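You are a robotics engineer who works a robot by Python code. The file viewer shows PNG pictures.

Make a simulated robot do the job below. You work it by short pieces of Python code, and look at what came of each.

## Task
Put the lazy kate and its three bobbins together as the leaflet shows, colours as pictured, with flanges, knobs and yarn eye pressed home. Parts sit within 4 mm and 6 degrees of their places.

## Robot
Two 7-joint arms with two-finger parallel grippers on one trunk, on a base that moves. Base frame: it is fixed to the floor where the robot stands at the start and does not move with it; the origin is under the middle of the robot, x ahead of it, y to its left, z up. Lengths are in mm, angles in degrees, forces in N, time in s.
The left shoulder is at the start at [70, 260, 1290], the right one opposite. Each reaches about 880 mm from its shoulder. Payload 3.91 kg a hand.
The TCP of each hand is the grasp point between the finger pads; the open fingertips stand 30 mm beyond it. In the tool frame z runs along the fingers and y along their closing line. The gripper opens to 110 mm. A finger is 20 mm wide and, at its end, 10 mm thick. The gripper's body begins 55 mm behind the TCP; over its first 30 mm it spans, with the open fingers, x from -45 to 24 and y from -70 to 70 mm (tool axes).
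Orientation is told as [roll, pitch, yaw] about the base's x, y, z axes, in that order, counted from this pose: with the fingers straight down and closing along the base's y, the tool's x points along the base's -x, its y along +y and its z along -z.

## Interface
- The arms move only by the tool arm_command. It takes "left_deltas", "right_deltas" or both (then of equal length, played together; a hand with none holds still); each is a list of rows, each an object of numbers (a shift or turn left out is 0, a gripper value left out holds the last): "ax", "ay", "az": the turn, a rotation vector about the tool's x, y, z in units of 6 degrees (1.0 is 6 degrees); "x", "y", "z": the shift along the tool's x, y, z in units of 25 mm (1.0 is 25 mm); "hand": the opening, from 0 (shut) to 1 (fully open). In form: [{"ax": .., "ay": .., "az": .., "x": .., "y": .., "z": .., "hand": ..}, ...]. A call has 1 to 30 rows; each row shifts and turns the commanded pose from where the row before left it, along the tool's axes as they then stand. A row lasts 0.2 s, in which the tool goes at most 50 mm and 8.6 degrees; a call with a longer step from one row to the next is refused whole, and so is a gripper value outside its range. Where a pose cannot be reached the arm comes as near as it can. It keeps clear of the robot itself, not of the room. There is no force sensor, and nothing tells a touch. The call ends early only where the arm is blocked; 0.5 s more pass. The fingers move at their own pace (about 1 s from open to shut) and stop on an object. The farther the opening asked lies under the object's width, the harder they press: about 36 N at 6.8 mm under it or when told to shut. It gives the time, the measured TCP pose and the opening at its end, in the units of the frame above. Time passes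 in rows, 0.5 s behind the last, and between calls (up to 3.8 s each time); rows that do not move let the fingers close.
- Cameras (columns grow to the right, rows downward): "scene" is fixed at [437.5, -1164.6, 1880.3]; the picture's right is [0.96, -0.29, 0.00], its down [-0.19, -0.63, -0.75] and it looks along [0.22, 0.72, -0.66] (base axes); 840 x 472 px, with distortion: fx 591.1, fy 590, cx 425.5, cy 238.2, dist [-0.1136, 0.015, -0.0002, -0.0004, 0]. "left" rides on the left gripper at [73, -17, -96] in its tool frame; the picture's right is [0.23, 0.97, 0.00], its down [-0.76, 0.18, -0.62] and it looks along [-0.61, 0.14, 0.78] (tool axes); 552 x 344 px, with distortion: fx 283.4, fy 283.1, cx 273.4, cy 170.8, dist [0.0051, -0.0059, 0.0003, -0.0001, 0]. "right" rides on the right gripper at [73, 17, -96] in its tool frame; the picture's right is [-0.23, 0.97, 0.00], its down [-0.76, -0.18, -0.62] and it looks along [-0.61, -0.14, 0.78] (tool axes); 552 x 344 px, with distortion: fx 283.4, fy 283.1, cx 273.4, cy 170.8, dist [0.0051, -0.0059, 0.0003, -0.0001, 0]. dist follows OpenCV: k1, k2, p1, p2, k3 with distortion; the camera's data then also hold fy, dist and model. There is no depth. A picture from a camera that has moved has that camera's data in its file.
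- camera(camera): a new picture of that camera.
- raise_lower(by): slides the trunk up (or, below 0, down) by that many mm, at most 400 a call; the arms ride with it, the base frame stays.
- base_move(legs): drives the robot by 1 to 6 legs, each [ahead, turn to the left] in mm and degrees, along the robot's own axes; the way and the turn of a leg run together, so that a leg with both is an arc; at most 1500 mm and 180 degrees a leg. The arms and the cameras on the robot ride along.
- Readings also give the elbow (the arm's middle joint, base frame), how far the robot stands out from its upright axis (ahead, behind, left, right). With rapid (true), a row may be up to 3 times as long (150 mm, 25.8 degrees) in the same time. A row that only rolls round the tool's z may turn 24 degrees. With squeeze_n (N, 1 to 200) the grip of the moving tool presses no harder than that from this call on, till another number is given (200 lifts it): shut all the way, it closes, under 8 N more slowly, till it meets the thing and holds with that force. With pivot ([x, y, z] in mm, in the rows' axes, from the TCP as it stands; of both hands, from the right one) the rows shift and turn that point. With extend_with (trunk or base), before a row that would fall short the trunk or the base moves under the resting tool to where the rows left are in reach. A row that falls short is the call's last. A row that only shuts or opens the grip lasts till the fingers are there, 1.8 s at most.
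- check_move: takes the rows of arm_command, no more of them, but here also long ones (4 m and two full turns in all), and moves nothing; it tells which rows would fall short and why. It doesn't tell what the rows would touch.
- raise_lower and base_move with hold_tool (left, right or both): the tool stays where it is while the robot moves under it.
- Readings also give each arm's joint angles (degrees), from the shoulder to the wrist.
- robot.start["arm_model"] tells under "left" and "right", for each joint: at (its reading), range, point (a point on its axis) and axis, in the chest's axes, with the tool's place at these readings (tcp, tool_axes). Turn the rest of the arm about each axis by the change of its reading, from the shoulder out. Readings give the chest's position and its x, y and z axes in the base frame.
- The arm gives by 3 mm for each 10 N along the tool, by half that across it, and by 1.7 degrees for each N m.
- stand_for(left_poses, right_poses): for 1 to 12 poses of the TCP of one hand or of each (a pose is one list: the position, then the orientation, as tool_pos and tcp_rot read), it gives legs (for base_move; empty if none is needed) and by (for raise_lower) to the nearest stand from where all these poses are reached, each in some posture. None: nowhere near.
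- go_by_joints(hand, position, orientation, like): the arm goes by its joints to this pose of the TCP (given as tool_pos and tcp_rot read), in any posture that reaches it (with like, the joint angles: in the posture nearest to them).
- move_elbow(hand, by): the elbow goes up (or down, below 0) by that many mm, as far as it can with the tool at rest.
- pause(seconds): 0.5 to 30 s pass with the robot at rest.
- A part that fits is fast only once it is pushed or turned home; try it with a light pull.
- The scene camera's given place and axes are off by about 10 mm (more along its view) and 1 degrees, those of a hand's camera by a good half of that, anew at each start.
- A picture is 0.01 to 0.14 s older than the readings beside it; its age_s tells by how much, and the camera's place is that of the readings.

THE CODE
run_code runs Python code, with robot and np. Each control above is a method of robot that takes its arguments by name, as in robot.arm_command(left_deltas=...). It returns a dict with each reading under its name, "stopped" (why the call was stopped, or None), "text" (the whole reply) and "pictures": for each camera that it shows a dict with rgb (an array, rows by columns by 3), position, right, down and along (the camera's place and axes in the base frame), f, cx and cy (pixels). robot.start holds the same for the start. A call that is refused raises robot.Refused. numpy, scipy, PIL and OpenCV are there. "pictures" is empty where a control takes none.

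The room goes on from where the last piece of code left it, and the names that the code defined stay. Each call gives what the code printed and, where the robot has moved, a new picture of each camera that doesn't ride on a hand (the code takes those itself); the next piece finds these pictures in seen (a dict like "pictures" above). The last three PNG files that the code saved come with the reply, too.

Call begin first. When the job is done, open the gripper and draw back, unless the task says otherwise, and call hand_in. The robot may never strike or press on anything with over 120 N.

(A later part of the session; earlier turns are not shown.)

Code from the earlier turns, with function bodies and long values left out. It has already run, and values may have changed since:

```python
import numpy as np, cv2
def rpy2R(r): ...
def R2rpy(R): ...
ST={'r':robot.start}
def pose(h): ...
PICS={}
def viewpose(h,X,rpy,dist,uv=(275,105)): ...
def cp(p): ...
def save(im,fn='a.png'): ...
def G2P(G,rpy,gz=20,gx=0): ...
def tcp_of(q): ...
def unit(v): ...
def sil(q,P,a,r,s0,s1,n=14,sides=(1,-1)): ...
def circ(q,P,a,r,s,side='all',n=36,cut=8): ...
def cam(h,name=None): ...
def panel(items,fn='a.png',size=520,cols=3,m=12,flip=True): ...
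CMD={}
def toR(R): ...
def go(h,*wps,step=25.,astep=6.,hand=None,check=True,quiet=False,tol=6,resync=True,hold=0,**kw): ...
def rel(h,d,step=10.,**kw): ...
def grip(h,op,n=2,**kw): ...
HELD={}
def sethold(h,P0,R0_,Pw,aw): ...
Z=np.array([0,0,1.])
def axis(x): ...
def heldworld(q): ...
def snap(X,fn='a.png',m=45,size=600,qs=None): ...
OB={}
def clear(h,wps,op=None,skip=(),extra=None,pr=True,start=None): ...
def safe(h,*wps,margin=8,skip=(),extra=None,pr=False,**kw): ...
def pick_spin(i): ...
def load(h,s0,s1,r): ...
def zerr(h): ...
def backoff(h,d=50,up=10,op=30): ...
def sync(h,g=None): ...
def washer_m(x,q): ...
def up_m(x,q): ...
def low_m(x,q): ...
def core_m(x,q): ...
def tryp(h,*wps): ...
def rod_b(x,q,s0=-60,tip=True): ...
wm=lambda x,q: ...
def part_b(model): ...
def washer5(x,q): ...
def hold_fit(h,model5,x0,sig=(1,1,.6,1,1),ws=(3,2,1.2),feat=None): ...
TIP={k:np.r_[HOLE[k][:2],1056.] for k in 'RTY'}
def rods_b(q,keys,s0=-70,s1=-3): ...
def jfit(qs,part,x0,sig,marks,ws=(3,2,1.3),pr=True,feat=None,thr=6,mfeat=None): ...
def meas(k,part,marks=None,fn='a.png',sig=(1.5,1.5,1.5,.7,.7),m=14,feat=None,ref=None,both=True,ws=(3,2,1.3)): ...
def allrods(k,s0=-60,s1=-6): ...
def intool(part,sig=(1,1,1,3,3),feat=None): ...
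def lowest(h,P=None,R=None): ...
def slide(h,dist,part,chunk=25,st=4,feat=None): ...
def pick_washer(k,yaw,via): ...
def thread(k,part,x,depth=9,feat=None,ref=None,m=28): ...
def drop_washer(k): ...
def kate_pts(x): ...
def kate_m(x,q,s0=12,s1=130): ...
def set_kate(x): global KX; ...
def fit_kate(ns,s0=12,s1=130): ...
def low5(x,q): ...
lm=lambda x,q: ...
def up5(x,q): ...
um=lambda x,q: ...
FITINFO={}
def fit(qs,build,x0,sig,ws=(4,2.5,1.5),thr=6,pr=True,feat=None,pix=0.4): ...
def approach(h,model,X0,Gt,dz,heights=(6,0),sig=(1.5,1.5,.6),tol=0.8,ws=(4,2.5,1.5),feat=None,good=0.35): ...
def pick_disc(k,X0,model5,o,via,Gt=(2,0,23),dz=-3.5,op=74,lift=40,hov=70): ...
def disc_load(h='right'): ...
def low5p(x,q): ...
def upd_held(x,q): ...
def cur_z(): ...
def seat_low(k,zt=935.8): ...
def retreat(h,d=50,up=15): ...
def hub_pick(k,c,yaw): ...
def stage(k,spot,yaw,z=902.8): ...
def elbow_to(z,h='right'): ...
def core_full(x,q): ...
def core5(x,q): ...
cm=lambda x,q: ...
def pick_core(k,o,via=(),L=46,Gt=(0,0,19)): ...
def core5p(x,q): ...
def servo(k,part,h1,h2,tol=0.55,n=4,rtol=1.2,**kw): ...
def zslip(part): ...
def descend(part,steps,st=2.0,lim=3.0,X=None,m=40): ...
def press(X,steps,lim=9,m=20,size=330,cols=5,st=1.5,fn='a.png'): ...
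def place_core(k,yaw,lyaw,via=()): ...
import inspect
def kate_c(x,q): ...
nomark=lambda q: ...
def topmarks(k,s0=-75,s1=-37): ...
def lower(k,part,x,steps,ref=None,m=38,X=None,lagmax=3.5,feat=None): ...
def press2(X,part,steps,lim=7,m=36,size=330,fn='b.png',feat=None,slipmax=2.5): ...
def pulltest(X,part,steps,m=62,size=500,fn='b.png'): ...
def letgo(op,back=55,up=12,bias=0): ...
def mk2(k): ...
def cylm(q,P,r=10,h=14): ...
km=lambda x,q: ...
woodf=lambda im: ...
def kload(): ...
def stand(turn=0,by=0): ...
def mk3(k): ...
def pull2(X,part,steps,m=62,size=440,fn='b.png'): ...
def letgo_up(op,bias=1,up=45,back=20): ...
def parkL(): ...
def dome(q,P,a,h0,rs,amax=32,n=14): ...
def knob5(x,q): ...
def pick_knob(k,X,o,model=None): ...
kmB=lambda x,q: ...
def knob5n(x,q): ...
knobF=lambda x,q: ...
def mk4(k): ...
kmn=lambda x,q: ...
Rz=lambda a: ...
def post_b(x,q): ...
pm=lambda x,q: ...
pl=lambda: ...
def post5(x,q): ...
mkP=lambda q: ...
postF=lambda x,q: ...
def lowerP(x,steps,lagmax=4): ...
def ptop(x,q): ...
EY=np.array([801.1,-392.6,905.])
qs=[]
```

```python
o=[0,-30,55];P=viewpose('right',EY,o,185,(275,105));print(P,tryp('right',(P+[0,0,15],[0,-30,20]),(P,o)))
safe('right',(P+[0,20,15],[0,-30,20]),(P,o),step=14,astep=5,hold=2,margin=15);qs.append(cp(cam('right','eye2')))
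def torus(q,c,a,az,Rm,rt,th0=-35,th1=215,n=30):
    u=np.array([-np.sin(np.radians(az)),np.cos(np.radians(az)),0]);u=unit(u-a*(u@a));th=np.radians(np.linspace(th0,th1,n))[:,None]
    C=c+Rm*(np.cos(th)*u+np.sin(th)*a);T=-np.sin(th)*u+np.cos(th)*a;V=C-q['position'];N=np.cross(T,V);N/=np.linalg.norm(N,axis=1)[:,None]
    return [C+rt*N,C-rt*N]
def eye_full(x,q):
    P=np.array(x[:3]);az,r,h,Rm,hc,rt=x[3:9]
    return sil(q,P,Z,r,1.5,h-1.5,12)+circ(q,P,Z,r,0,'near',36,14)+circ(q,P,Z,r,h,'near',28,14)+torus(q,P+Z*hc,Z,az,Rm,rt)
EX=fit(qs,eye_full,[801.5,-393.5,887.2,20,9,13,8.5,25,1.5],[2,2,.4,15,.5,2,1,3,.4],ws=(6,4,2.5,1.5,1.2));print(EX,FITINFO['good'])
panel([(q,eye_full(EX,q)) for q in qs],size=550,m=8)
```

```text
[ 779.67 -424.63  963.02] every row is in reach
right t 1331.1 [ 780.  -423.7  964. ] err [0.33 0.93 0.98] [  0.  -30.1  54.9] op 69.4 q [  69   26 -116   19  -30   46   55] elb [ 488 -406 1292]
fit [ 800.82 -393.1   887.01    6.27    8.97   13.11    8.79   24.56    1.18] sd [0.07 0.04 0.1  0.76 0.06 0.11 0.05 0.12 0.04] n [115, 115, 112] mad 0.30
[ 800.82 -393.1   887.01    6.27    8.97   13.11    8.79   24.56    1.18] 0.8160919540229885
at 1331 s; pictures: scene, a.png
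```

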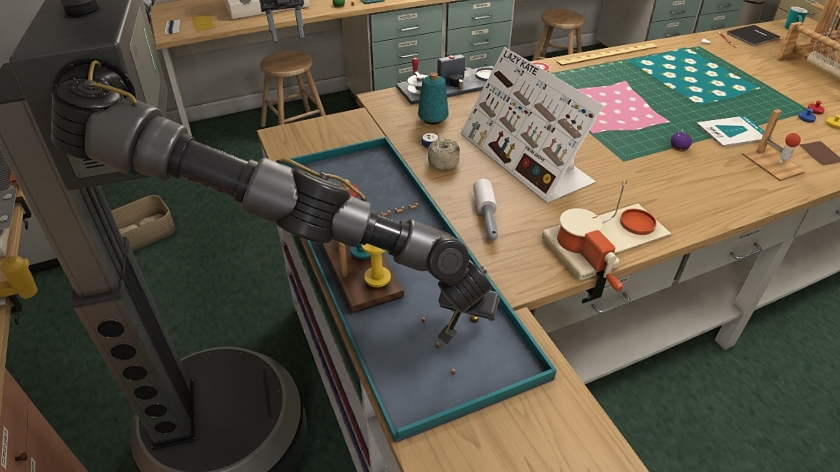

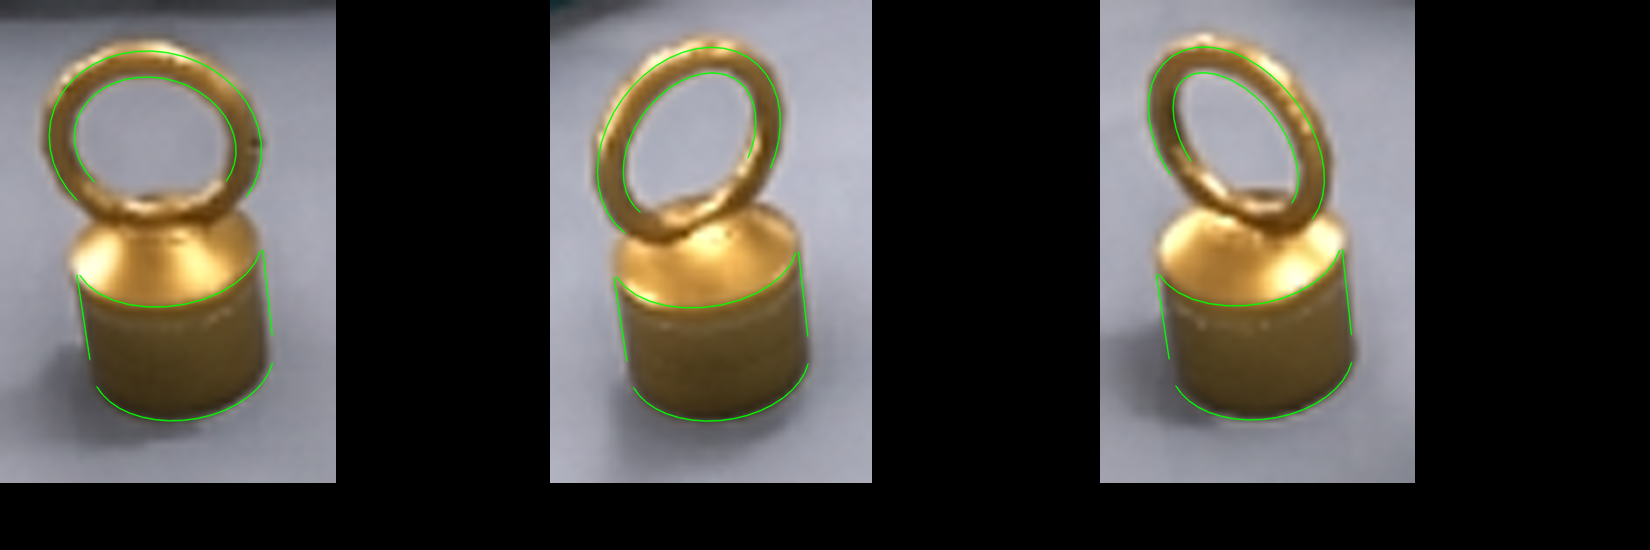

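```python
brass=lambda im:(im[...,0]-im[...,2])*1.0
EX=fit(qs,eye_full,EX,[1,1,.3,8,.3,.01,1,2,.4],ws=(3,2,1.3),feat=brass);print(EX,FITINFO['good'])
o=[0,-30,57]
safe('right',(CMD['right'][0]+[0,0,25],o),step=10,hand=36)
stand(0,-150)
X0=np.array(EX[:3]);Pg=G2P(X0+[0,0,11.7],o,23,2)
print(tryp('right',(Pg+[0,0,60],o),(Pg,o)));clear('right',[(Pg+[0,0,60],o),(Pg,o)],skip=['eye'])
safe('right',(Pg+[0,0,62],o),(Pg+[0,0,42],o),step=8,hold=2,skip=['eye'])
em=lambda x,q:eye_full([*x[:3],*EX[3:]],q)
q=cp(cam('right'));X=fit([q],em,X0,(1.5,1.5,.3),ws=(4,2.5,1.5));print(X,FITINFO['good'])
panel([(q,em(X,q))],size=700,m=40)
```

```text
fit [ 801.12 -393.16  886.62    6.84    8.65   13.1     8.85   25.52    1.39] sd [0.06 0.04 0.1  0.54 0.06 0.01 0.05 0.11 0.03] n [113, 116, 115] mad 0.26
[ 801.12 -393.16  886.62    6.84    8.65   13.1     8.85   25.52    1.39] 0.8189655172413793
right t 1332.1 [ 779.4 -425.3  989.1] err [-0.27 -0.67  1.08] [ -0.1 -30.   57.2] op 35.5 q [  72   30 -114   26  -36   42   51] elb [ 488 -429 1316]
[98.9, -1.3, -0.6] [100.0, 1.4, 1283.6] [780.1, -425.8, 990.0] [-0.1, -30.0, 57.2] [540.4, 380.4, 1280.6] [90.5, 41.8, -109.4, 51.5, -51.0, 32.3, 52.8] [465.6, -494.3, 1273.7]
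every row is in reach
  clr finger:61(rim) body:114(rim) cam:136(rim) wrist:168(rim) arm:196(rim)
  clr finger:44(rim) body:68(rim) cam:100(rim) wrist:122(rim) arm:145(rim)
right t 1336.6 [ 797.2 -401.4  959.2] err [ 1.4  -0.05 -2.04] [ -0.1 -30.   57.2] op 35.5 q [  87   37 -109   45  -48   33   53] elb [ 484 -467 1254]
fit [ 801.54 -394.08  886.77] sd [0.2  0.22 0.25] n [114] mad 0.22
[ 801.54 -394.08  886.77] 0.8620689655172413
at 1337 s; pictures: scene, a.png
```

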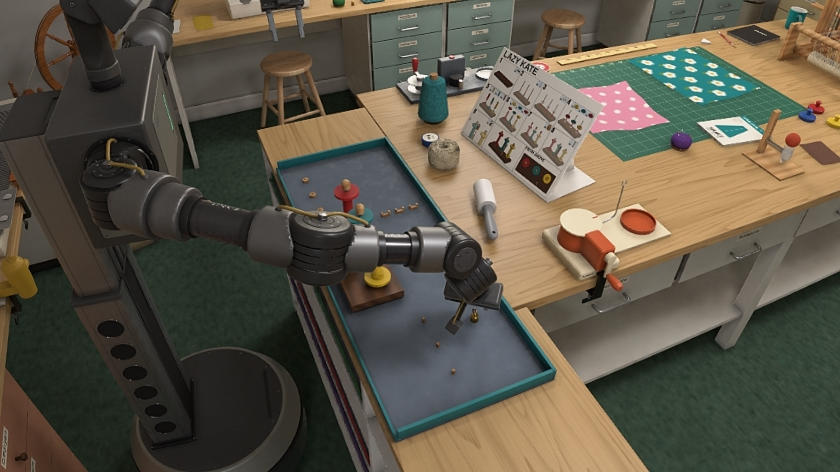

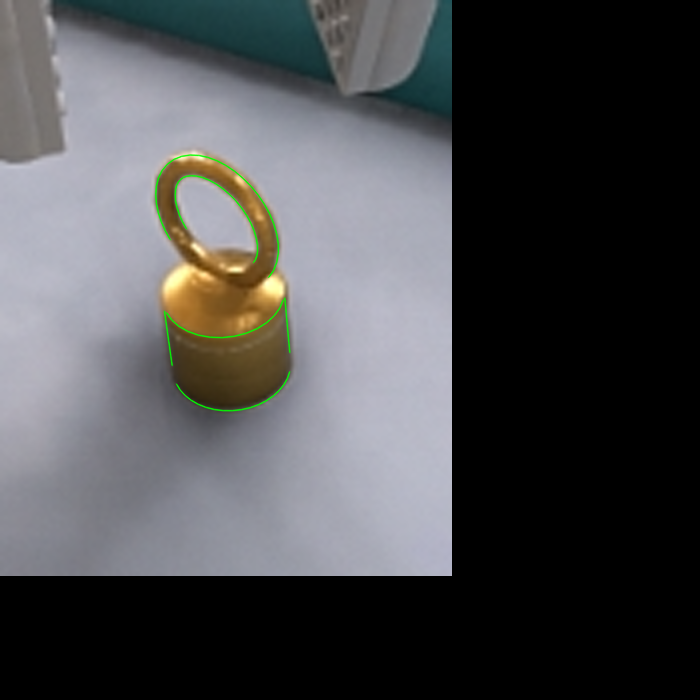

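```python
EX[4]=8.97;EX[7]=25.2;EX[3]=6.6
X[2]=887.0
X2,q0=approach('right',em,X,(2,0,23),11.7,heights=(18,6,0),sig=(1.2,1.2,.25),tol=0.9)
grip('right',0);assert 14<ST['r']['right_opening']<20
def eye6(x,q):
    P=np.array(x[:3]);a=axis(x);az=x[5] if len(x)>5 else EAZ[0]
    return sil(q,P,a,8.97,1.5,11.5,12)+circ(q,P,a,8.97,0,'near',44,14)+circ(q,P,a,8.97,13.1,'near',28,20)+torus(q,P+a*25.2,a,az,8.88,1.4)
EAZ=[6.6]
rel('right',[0,0,10],step=2.5,quiet=True);rel('right',[0,0,30],step=8,hold=1);OB.pop('eye',None)
q=cp(cam('right'));P,R=tcp_of(q);P0,R0=tcp_of(q0);Xt=R0.T@(X2-P0);Xt[1]=0;print('in tool before closing',Xt)
x=fit([q],eye6,[*(P+R@Xt),0,0,6.6],(.6,.6,.4,.5,.5,5),ws=(3,2,1.3));sethold('right',P,R,x[:3],axis(x));print(R2rpy(R))
panel([(q0,em(X2,q0)),(q,eye6(x,q))],size=700,m=22)
```

```text
part-nominal [ 0.19  0.2  -0.09] to go [ -0.38  -0.61 -40.07] good 0.87
 part-nominal [0.24 1.01 0.04] to go [  0.71  -0.56 -17.21] good 0.90
 part-nominal [ 0.21  1.12 -0.36] to go [-0.27  0.31 -6.95] good 0.93
 part-nominal [-0.03  1.26  0.77] to go [1.2  0.15 1.07] good 0.90
 part-nominal [0.35 1.24 1.02] to go [0.23 0.56 0.03] good 0.93
right opening 17.0 None
right t 1344.3 [ 798.1 -401.5  960.1] err [ 1.04  0.56 -1.99] [ -0.3 -30.   57.1] op 17.0 q [  86   36 -108   44  -49   33   52] elb [ 485 -463 1255]
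in tool before closing [ 7.32  0.   33.41]
fit [ 803.73 -392.38  927.12   -0.03    0.45    5.69] sd [0.23 0.22 0.22 0.35 0.52 1.08] n [82] mad 0.14
held [ 7.23 -0.16 33.53] [-0.51  0.   -0.86]
[-0.02 -0.03 -0.01]
at 1344 s; pictures: scene, a.png
```

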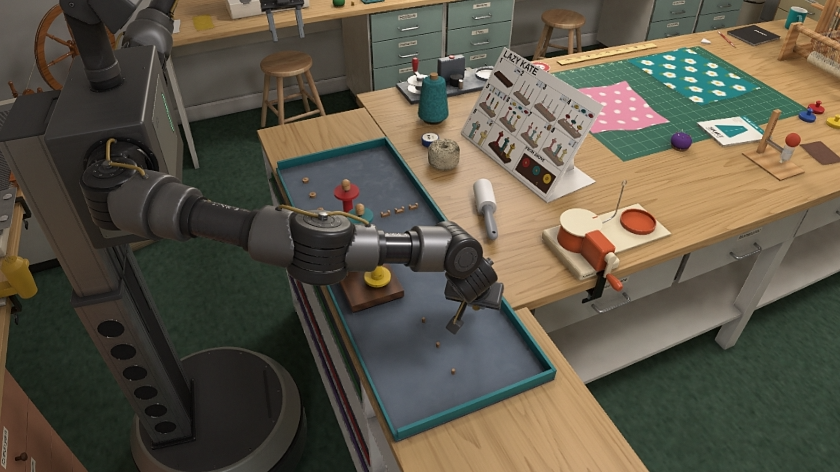

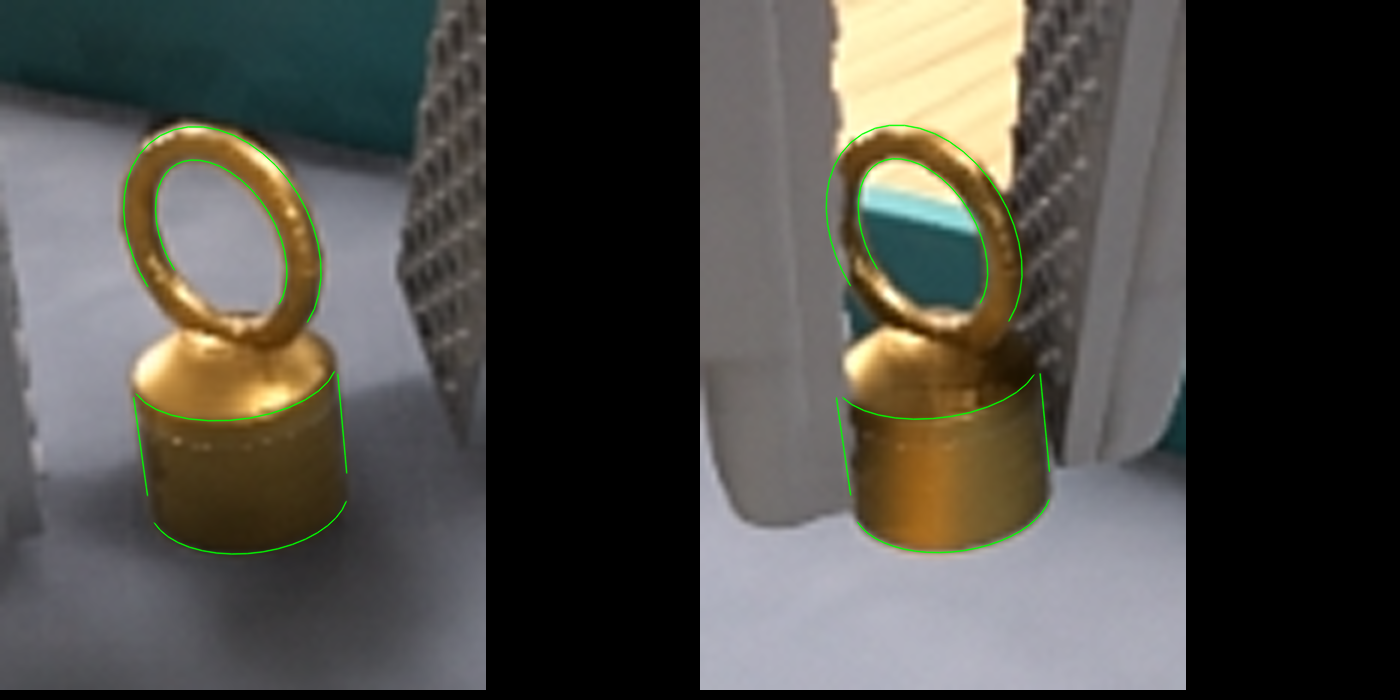

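```python
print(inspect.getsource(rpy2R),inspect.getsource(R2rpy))
R0=np.diag([-1.,1.,-1.])
print(R2rpy(pose('right')[1]),ST['r']['right_tcp_rot'],R2rpy(CMD['right'][1]),R2rpy(CMD['left'][1]),rpy2R([0,0,0]))
q=cp(cam('right'));P,R=tcp_of(q);print(P,R2rpy(R),heldworld(q),HELD['right'])
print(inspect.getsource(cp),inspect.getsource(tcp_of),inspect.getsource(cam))
```

```text
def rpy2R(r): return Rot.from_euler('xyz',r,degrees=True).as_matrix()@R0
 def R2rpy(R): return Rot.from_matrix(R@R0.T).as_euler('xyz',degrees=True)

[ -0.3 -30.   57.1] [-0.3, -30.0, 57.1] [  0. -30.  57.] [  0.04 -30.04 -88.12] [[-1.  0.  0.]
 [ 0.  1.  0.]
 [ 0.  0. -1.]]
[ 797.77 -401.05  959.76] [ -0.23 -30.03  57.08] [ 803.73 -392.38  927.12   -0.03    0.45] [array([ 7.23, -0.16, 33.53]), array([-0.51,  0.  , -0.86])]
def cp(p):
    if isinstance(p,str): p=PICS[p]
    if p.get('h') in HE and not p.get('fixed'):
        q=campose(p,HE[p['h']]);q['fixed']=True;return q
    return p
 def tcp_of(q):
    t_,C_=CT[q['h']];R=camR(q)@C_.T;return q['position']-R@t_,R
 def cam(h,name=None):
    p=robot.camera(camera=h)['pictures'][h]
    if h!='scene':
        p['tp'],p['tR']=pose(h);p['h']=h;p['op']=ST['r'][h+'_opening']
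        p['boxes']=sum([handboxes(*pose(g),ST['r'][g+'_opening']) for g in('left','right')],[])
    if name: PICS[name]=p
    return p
at 1344 s; pictures: none, as the robot has not moved
```

```python
el=lambda:load('right',5,26,11)
safe('right',(CMD['right'][0]+[-15,0,60],None),(np.array([700,-390,1110.]),None),step=14,extra=el(),pr=True)
stand(0,145)
oR=[0,-30,57]
P1,R1=G2P(TIP['P']+[0,0,10],oR,HELD['right'][0][2],HELD['right'][0][0]),rpy2R(oR)
w=[(np.array([560,-350,1130.]),oR),(P1+[-15,-25,50],R1),(P1+[0,0,25],R1)]
print(tryp('right',*w,(P1,R1),(P1+[0,0,-30],R1)));clear('right',w+[(P1,R1),(P1+[0,0,-22],R1)],op=34,skip=['postOn'],extra=el())
```

```text
clr finger:63(rim) body:109(rim) cam:134(rim) wrist:163(rim) arm:191(rim) load:69(rim)
  clr finger:119(rim) body:134(upYon) cam:182(rim) wrist:189(upYon) arm:217(upYon) load:119(rim)
right t 1347.6 [ 699.8 -389.2 1108.6] err [-0.2  0.8 -1.4] [  0.3 -29.9  56.8] op 17.0 q [ 106   56 -102   86  -64   22   69] elb [ 396 -561 1332]
[98.9, -1.3, -0.6] [101.5, -0.6, 1419.5] [700.1, -389.0, 1107.8] [0.2, -29.9, 56.9] [542.0, 380.3, 1280.3] [88.8, 55.0, -105.1, 82.7, -47.3, 15.6, 64.4] [406.7, -557.5, 1405.0]
every row is in reach
  clr finger:86(upYon) body:141(knobYon) cam:219(upYon) wrist:194(knobYon) arm:235(knobYon) load:89(upYon)
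  clr finger:47(knobYon) body:108(knobYon) cam:183(upYon) wrist:152(knobYon) arm:194(knobYon) load:57(upYon)
  clr finger:29(upYon) body:72(knobYon) cam:150(upYon) wrist:119(knobYon) arm:160(knobYon) load:43(upYon)
  clr finger:23(upYon) body:50(knobYon) cam:136(upYon) wrist:100(knobYon) arm:140(knobYon) load:38(upYon)
  clr finger:16(upYon) body:31(knobYon) cam:127(upYon) wrist:85(knobYon) arm:124(knobYon) load:39(upYon)
at 1350 s; pictures: scene
```

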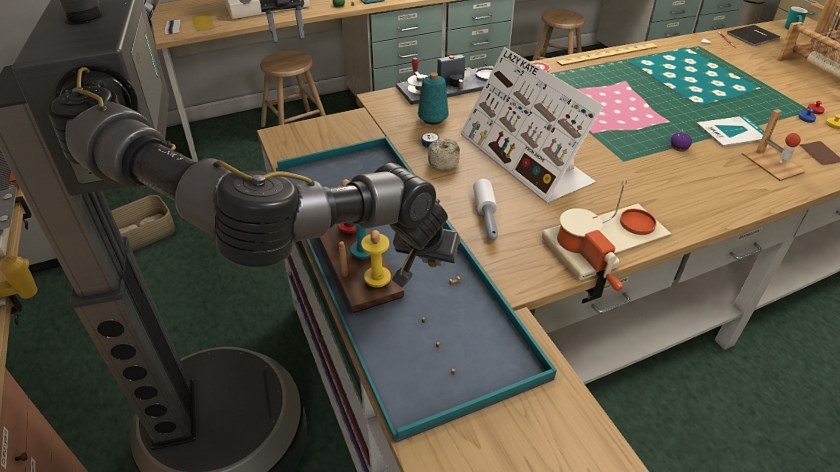

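```python
safe('right',*w,step=14,astep=5,hold=1,extra=el())
oL=[0,-38,-78];PL=viewpose('left',TIP['P']+[0,0,0],oL,268,(275,115));vl=(np.array([500,150,1220.]),[0,-30,-80])
print(PL,tryp('left',vl,(PL+[0,20,60],oL),(PL,oL)))
safe('left',vl,(PL+[0,20,60],oL),(PL,oL),step=16,hold=1,pr=True,margin=15)
go('right',(P1,R1),step=6,hold=2)
def mkE(q):
    P=TIP['P'];C=sil(q,P,Z,6.95,-50,-11.5,26)+sil(q,P,Z,5,-8,-2,10)
    if q['h']=='right': C+=circ(q,P,Z,6.95,-9.8,'near',24,15)
    return C
EAZ=[6.2]
eye5=lambda x,q:eye6(x[:5],q)
x,Q=meas('P',eye5,marks=mkE,sig=(1.5,1.5,1.5,.5,.5),ws=(5,3,2,1.3))
snap(TIP['P']+[0,0,15],'b.png',m=32,size=700,qs=Q)
```

```text
right t 1355.5 [ 549.2 -210.4 1083.6] err [ 1.92 -0.39 -0.25] [ -0.2 -30.   57.1] op 17.0 q [  82   52 -105  126  -45  -21   95] elb [ 417 -540 1377]
[ 513.66  -81.87 1099.82] every row is in reach
  clr finger:223(knobRon) body:293(knobRon) cam:338(rim) wrist:336(knobRon) arm:379(knobRon)
  clr finger:75(knobRon) body:117(other) cam:185(knobRon) wrist:162(other) arm:203(other)
  clr finger:45(upRon) body:69(knobRon) cam:141(upRon) wrist:122(other) arm:158(other)
left t 1363.4 [ 513.2  -83.7 1099. ] err [-0.46 -1.83 -0.82] [  0.2 -38.  -78. ] op 59.4 q [  89    9 -114  115  -31  -25  105] elb [ 553  288 1403]
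right t 1364.8 [ 548.9 -210.1 1058.1] err [ 1.62 -0.09 -0.75] [ -0.2 -30.   57.1] op 17.0 q [  78   51 -105  123  -42  -23   91] elb [ 416 -540 1357]
jfit sd [0.15 0.17 0.18 0.28 0.32] cams [ 0.14 -0.3  -0.34 -0.2   0.58 -0.06] n [(80, 81), (72, 72)]
pred [0.64 0.   9.78 0.02 0.44] meas [ 0.29 -0.86  9.72  0.3   0.7 ]
   in tool [ 7.7  -0.03 32.91] held [ 7.23 -0.16 33.53]
at 1365 s; pictures: scene, a.png, b.png
```

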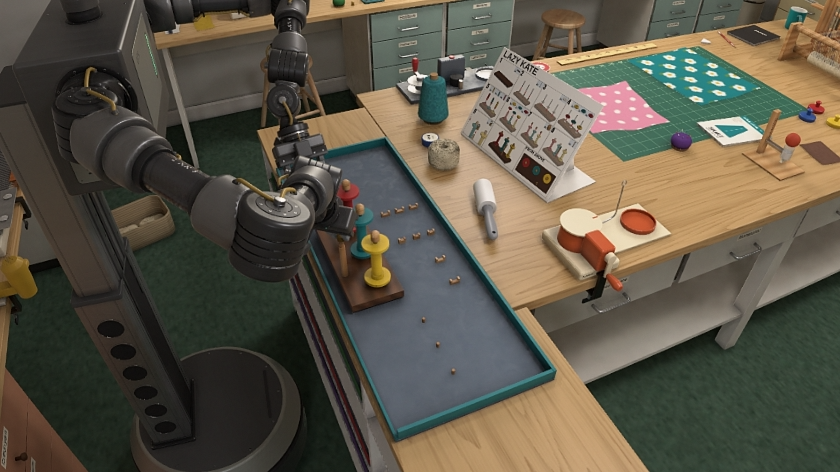

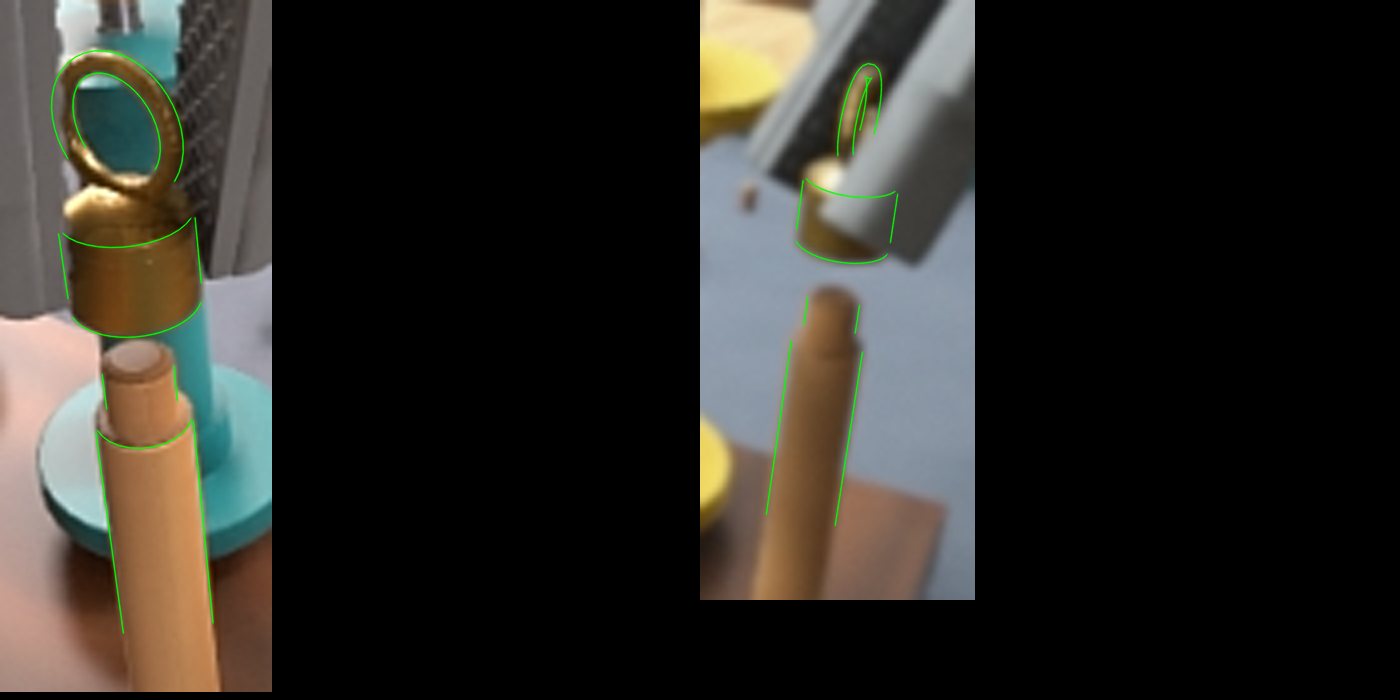

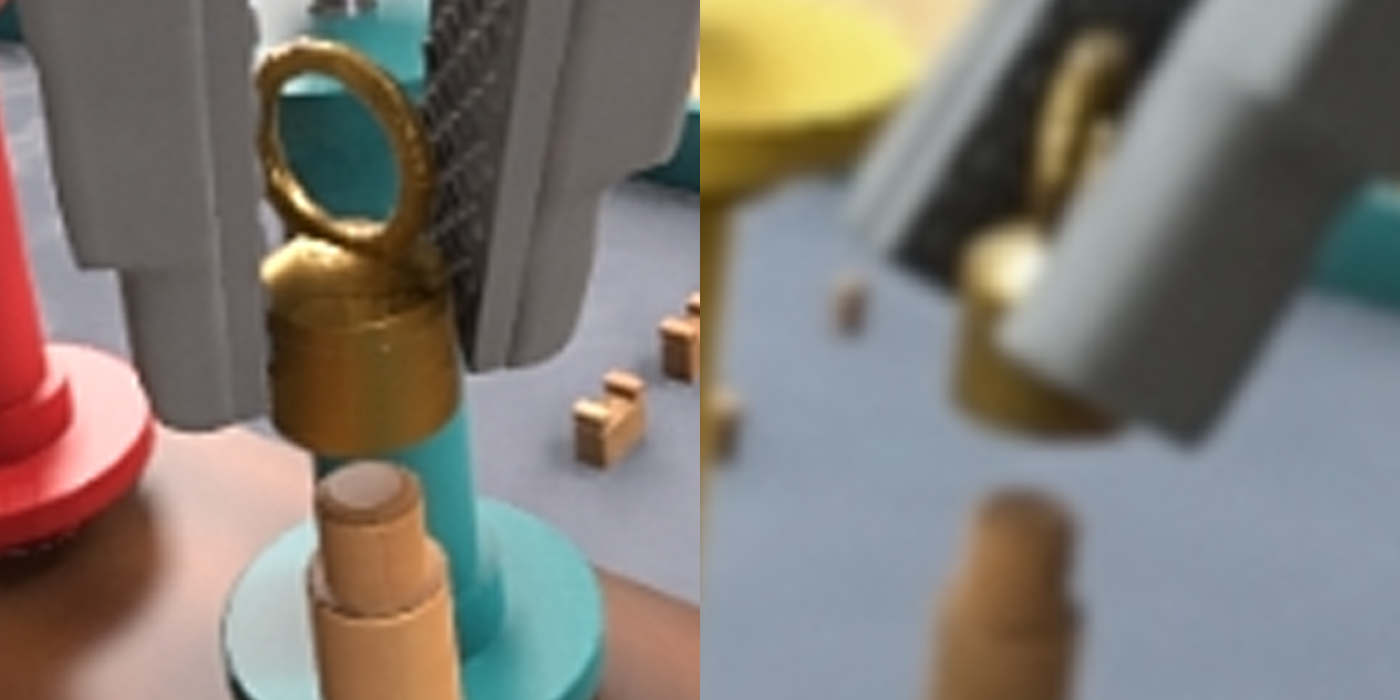

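```python
HELD['right'][0]=np.array([7.7,0,32.9])
x=servo('P',eye5,6.5,4.5,marks=mkE,tol=.5,n=5,sig=(1.,1.,1.,.3,.3),ws=(3,2,1.4))
eyeF=lambda x,q:eye6([*x[:3],0.1,0.4],q)
ok=lower('P',eyeF,x,[x[2]-TIP['P'][2]-1,2.5,2.5,2,2,1.5],m=26,lagmax=3.,X=TIP['P']+[0,0,4])
```

```text
jfit sd [0.14 0.15 0.18 0.22 0.24] cams [ 0.17 -0.25 -0.39 -0.21  0.55 -0.06] n [(80, 82), (70, 72)]
pred [ 0.11 -0.51 10.09  0.02  0.44] meas [ 0.35 -0.81  9.72  0.19  0.52]
   in tool [ 7.67 -0.04 32.88] held [ 7.7  0.  32.9]
jfit sd [0.14 0.15 0.17 0.22 0.24] cams [-0.57 -0.56  0.03 -0.18  0.59 -0.13] n [(89, 83), (71, 72)]
pred [ 0.71 -0.85  7.07  0.01  0.49] meas [ 0.85 -0.78  6.55 -0.08  0.57]
   in tool [ 7.18 -0.26 33.83] held [ 7.7  0.  32.9]
jfit sd [0.14 0.16 0.17 0.23 0.25] cams [ 0.2  -0.8   0.51 -0.25  0.68 -0.12] n [(86, 82), (79, 72)]
pred [-1.12  0.69  4.6  -0.01  0.43] meas [-0.21  0.61  4.51  0.09  0.45]
   in tool [ 7.16 -0.14 33.94] held [ 7.7  0.  32.9]
jfit sd [0.14 0.15 0.17 0.22 0.24] cams [-0.49 -0.73  0.04 -0.19  0.68 -0.06] n [(92, 81), (72, 72)]
pred [-0.45 -0.12  7.31  0.02  0.42] meas [-0.13 -0.14  6.72  0.07  0.45]
   in tool [ 7.1  -0.26 33.96] held [ 7.7  0.  32.9]
slip [ 0.91  0.79 -0.62  0.    0.  ] at [1.47 0.9  0.74] lag 0.3
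slip [ 0.76  0.61 -0.46  0.    0.  ] at [ 0.07  0.51 -2.22] lag -0.5
slip [ 0.65  0.57 -0.41  0.    0.  ] at [ 0.6   0.42 -4.89] lag -0.6
slip [-0.61 -0.76  0.16  0.    0.  ] at [-0.26 -1.8  -6.06] lag -0.9
slip [-0.51 -0.63  0.18  0.    0.  ] at [-0.15  0.3  -7.52] lag 1.0
slip [ 0.3   0.33 -0.13  0.    0.  ] at [-0.14  1.78 -8.46] lag 0.7
ok True
at 1372 s; pictures: scene, a.png, b.png
```

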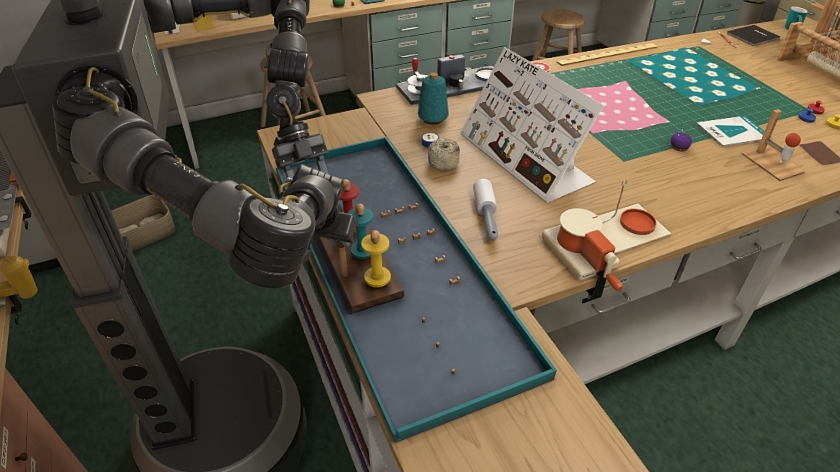

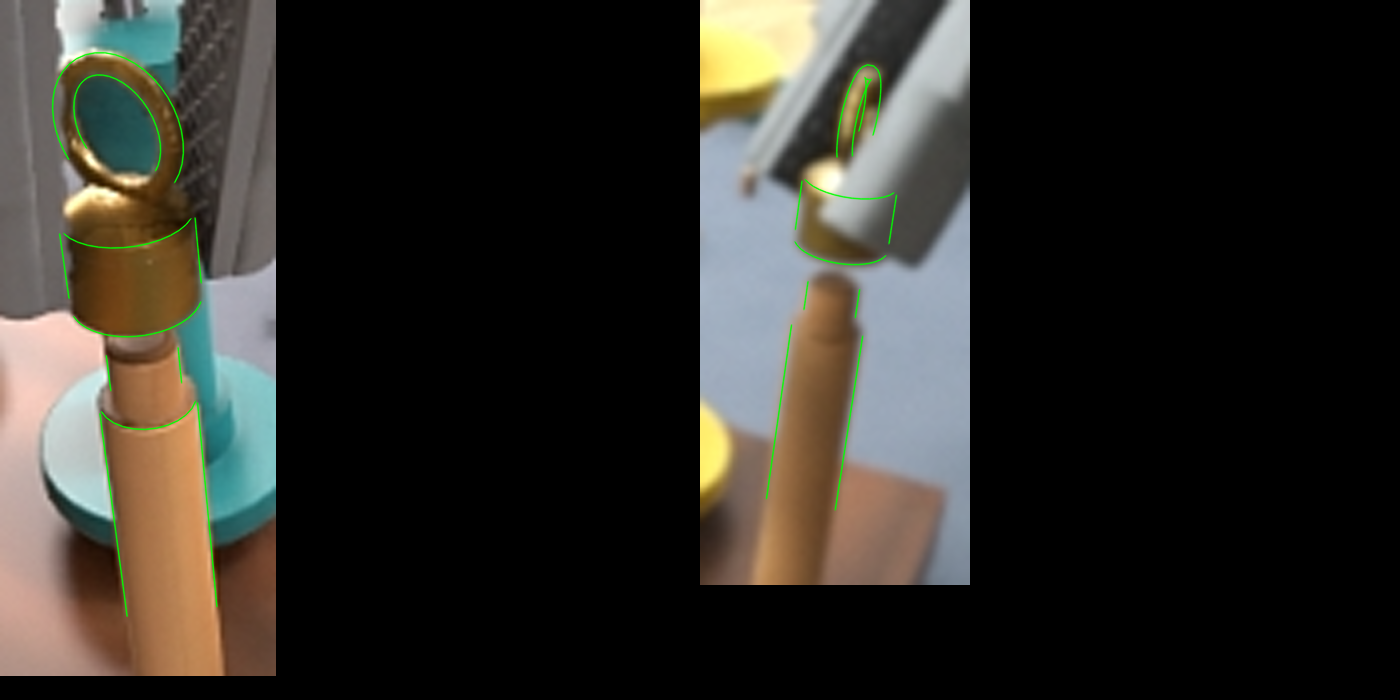

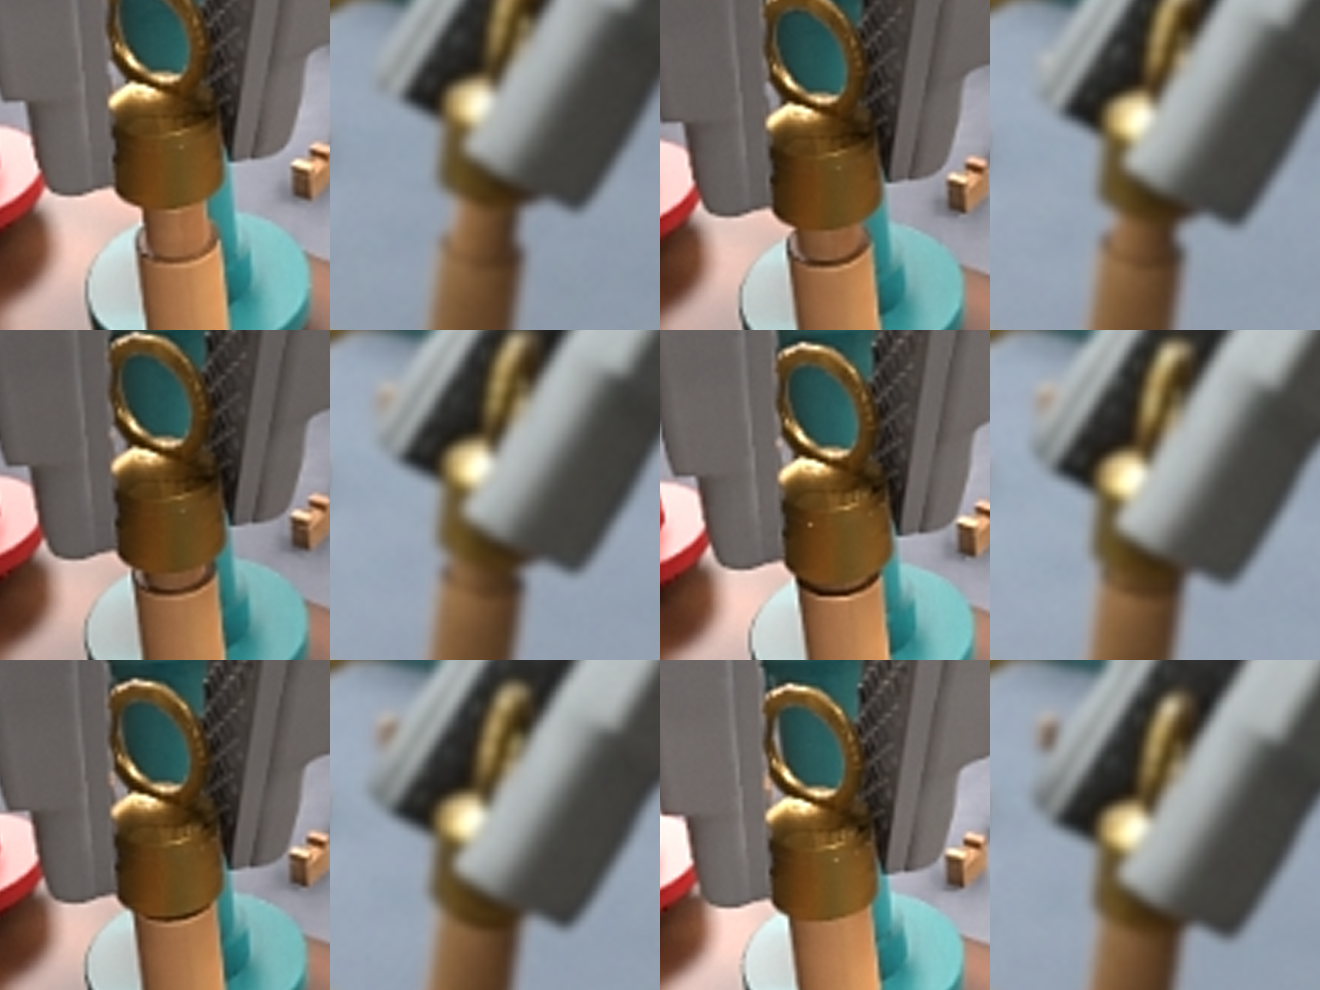

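```python
press2(TIP['P']+[0,0,2],eyeF,[2,2,2,1.5,1.5,1.5],lim=7.0,m=26,slipmax=3,fn='a.png')
pull2(TIP['P']+[0,0,-5],eyeF,[zerr('right'),3,3],m=32)
```

```text
z 1005.8 lag 0.5 side [1.54 1.09] slip [0.11 0.1  0.04 0.   0.  ]
 z 1005.9 lag 2.3 side [1.94 1.39] slip [ 0.16  0.15 -0.03  0.    0.  ]
 z 1006.2 lag 4.2 side [1.94 1.39] slip [-0.2  -0.17  0.35  0.    0.  ]
 z 1005.9 lag 5.6 side [1.84 1.49] slip [-0.05 -0.04  0.2   0.    0.  ]
 z 1005.0 lag 7.0 side [2.04 1.09] slip [ 0.3   0.23 -0.13  0.    0.  ]
 z 1006.3 lag 9.3 side [1.44 1.29] slip [-0.17 -0.09  0.35  0.    0.  ]
 z 1006.4 lag 0.7 slip [-0.04 -0.01  0.34  0.    0.  ]
 z 1008.5 lag 0.2 slip [0.32 0.32 0.01 0.   0.  ]
 z 1012.2 lag 0.0 slip [0.05 0.12 0.25 0.   0.  ]
at 1379 s; pictures: scene, a.png, b.png
```

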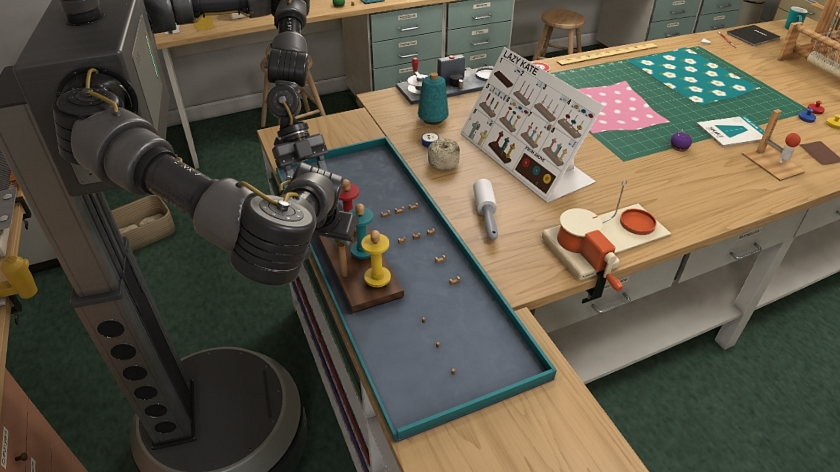

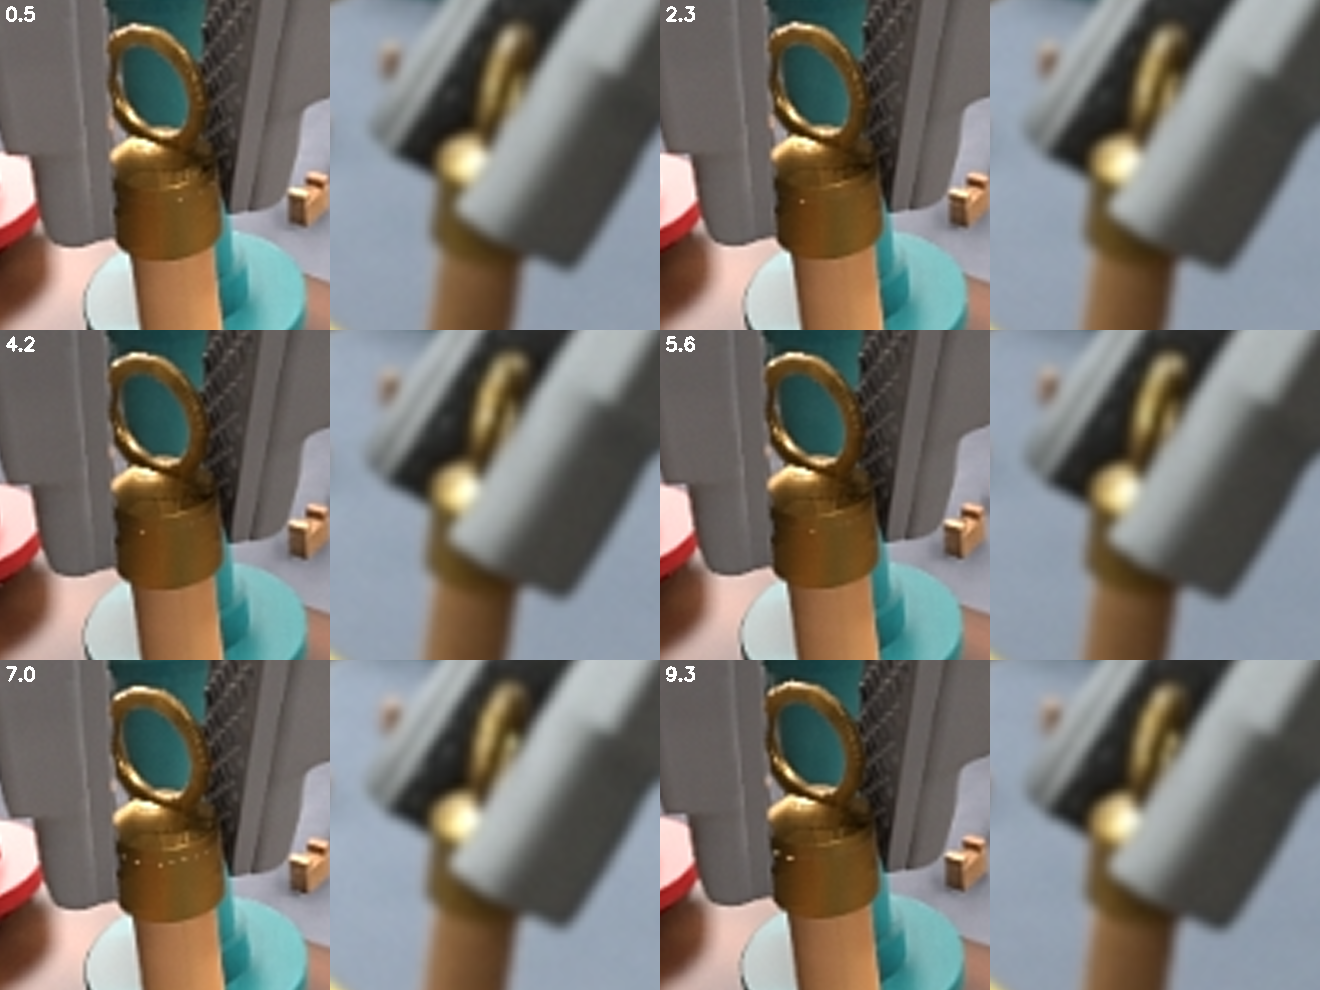

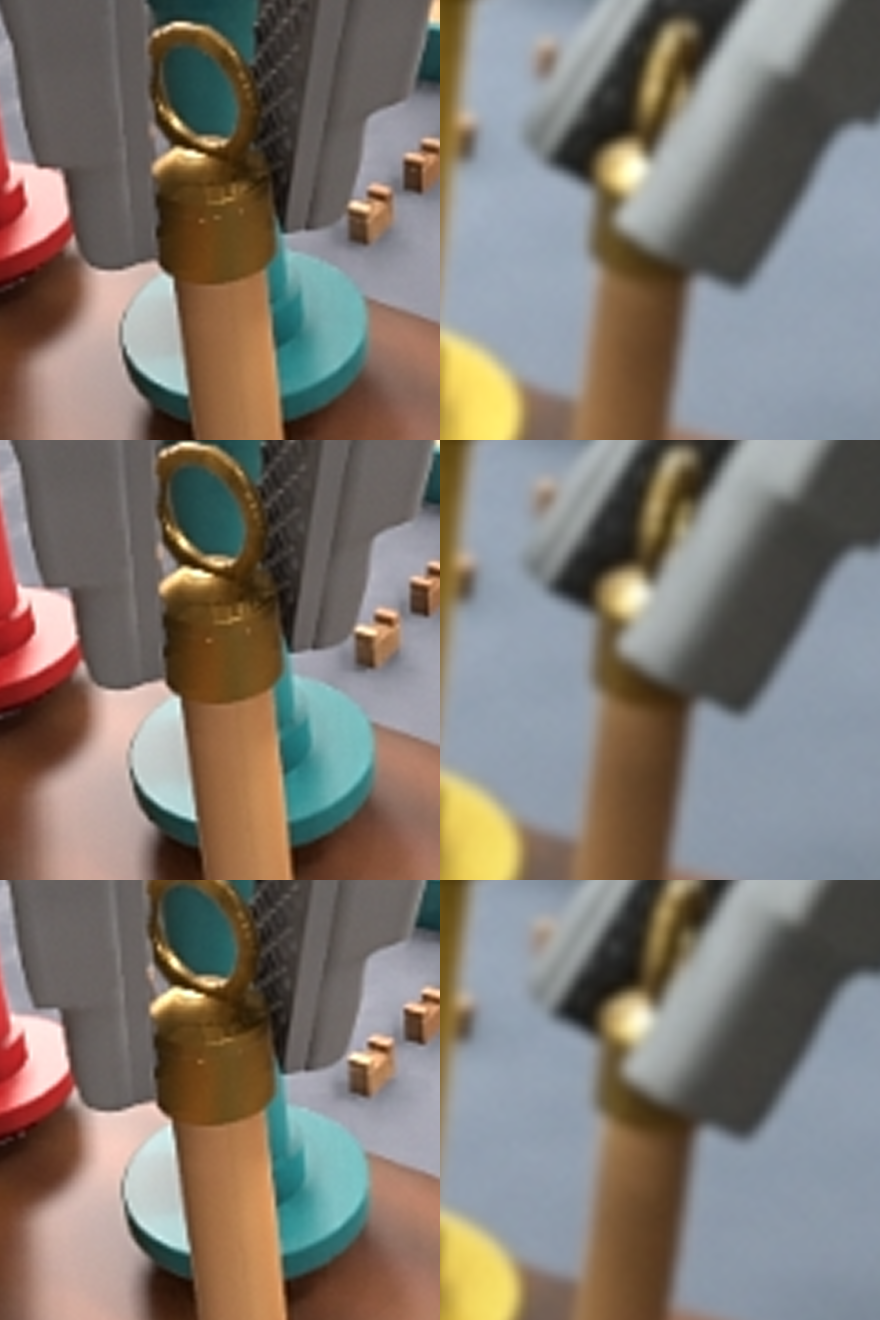

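```python
press2(TIP['P']+[0,0,2],eyeF,[3,3,2.5,2],lim=4.,m=32,slipmax=5)
lag=zerr('right');d=(pose('right')[0]-CMD['right'][0])
rel('right',[d[0]*.3,d[1]*.3,lag-1],step=1.5,hold=1,tol=25)
grip('right',34)
b=-np.array([np.cos(np.radians(57)),np.sin(np.radians(57)),0])
rel('right',b*8+[0,0,6],step=3,quiet=True);rel('right',b*35+[0,0,18],step=7,hold=2)
OB['eyeOn']=[np.r_[TIP['P'][:2],z,10] for z in (1012,1031)]
grip('right',70)
qs=[cp(cam('right','eyeF1')),cp(cam('left','eyeF2'))]
mkF=lambda q:sil(q,TIP['P'],Z,6.95,-50,-14,26)
x,Q=jfit(qs,eye6,[*TIP['P'][:2],1006.2,0,0,6.2],(1.5,1.5,1.5,1,1,6),nomark,ws=(4,2.5,1.4));print(x)
panel([(q,eye6(x,q)) for q in Q],size=700,m=22)
```

```text
z 1007.9 lag -0.9 side [1.04 2.69] slip [0.2  0.28 0.11 0.   0.  ]
 z 1006.1 lag 0.1 side [2.04 1.69] slip [0.08 0.08 0.23 0.   0.  ]
 z 1005.8 lag 2.4 side [1.64 1.89] slip [ 0.43  0.5  -0.17  0.    0.  ]
 z 1006.5 lag 5.0 side [2.04 0.99] slip [-0.24 -0.22  0.58  0.    0.  ]
right t 1383.0 [ 548.5 -208.  1038.8] err [1.33 0.69 1.2 ] [ -0.2 -30.   57. ] op 17.0 q [  76   50 -106  121  -39  -24   88] elb [ 419 -536 1346]
right opening 33.7 None
right t 1387.1 [ 526.  -245.2 1060. ] err [ 2.24 -0.45 -1.6 ] [ -0.2 -30.   57. ] op 33.7 q [  78   59 -105  127  -41  -22   87] elb [ 378 -570 1361]
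right opening 69.9 None
jfit sd [0.47 0.57 0.48 0.29 0.4  0.52] cams [-0.13 -0.34  0.19  0.09  0.21 -0.14] n [(113, 0), (111, 0)]
[ 553.25 -200.39 1005.88    0.46    0.12    5.78]
at 1388 s; pictures: scene, b.png, a.png
```

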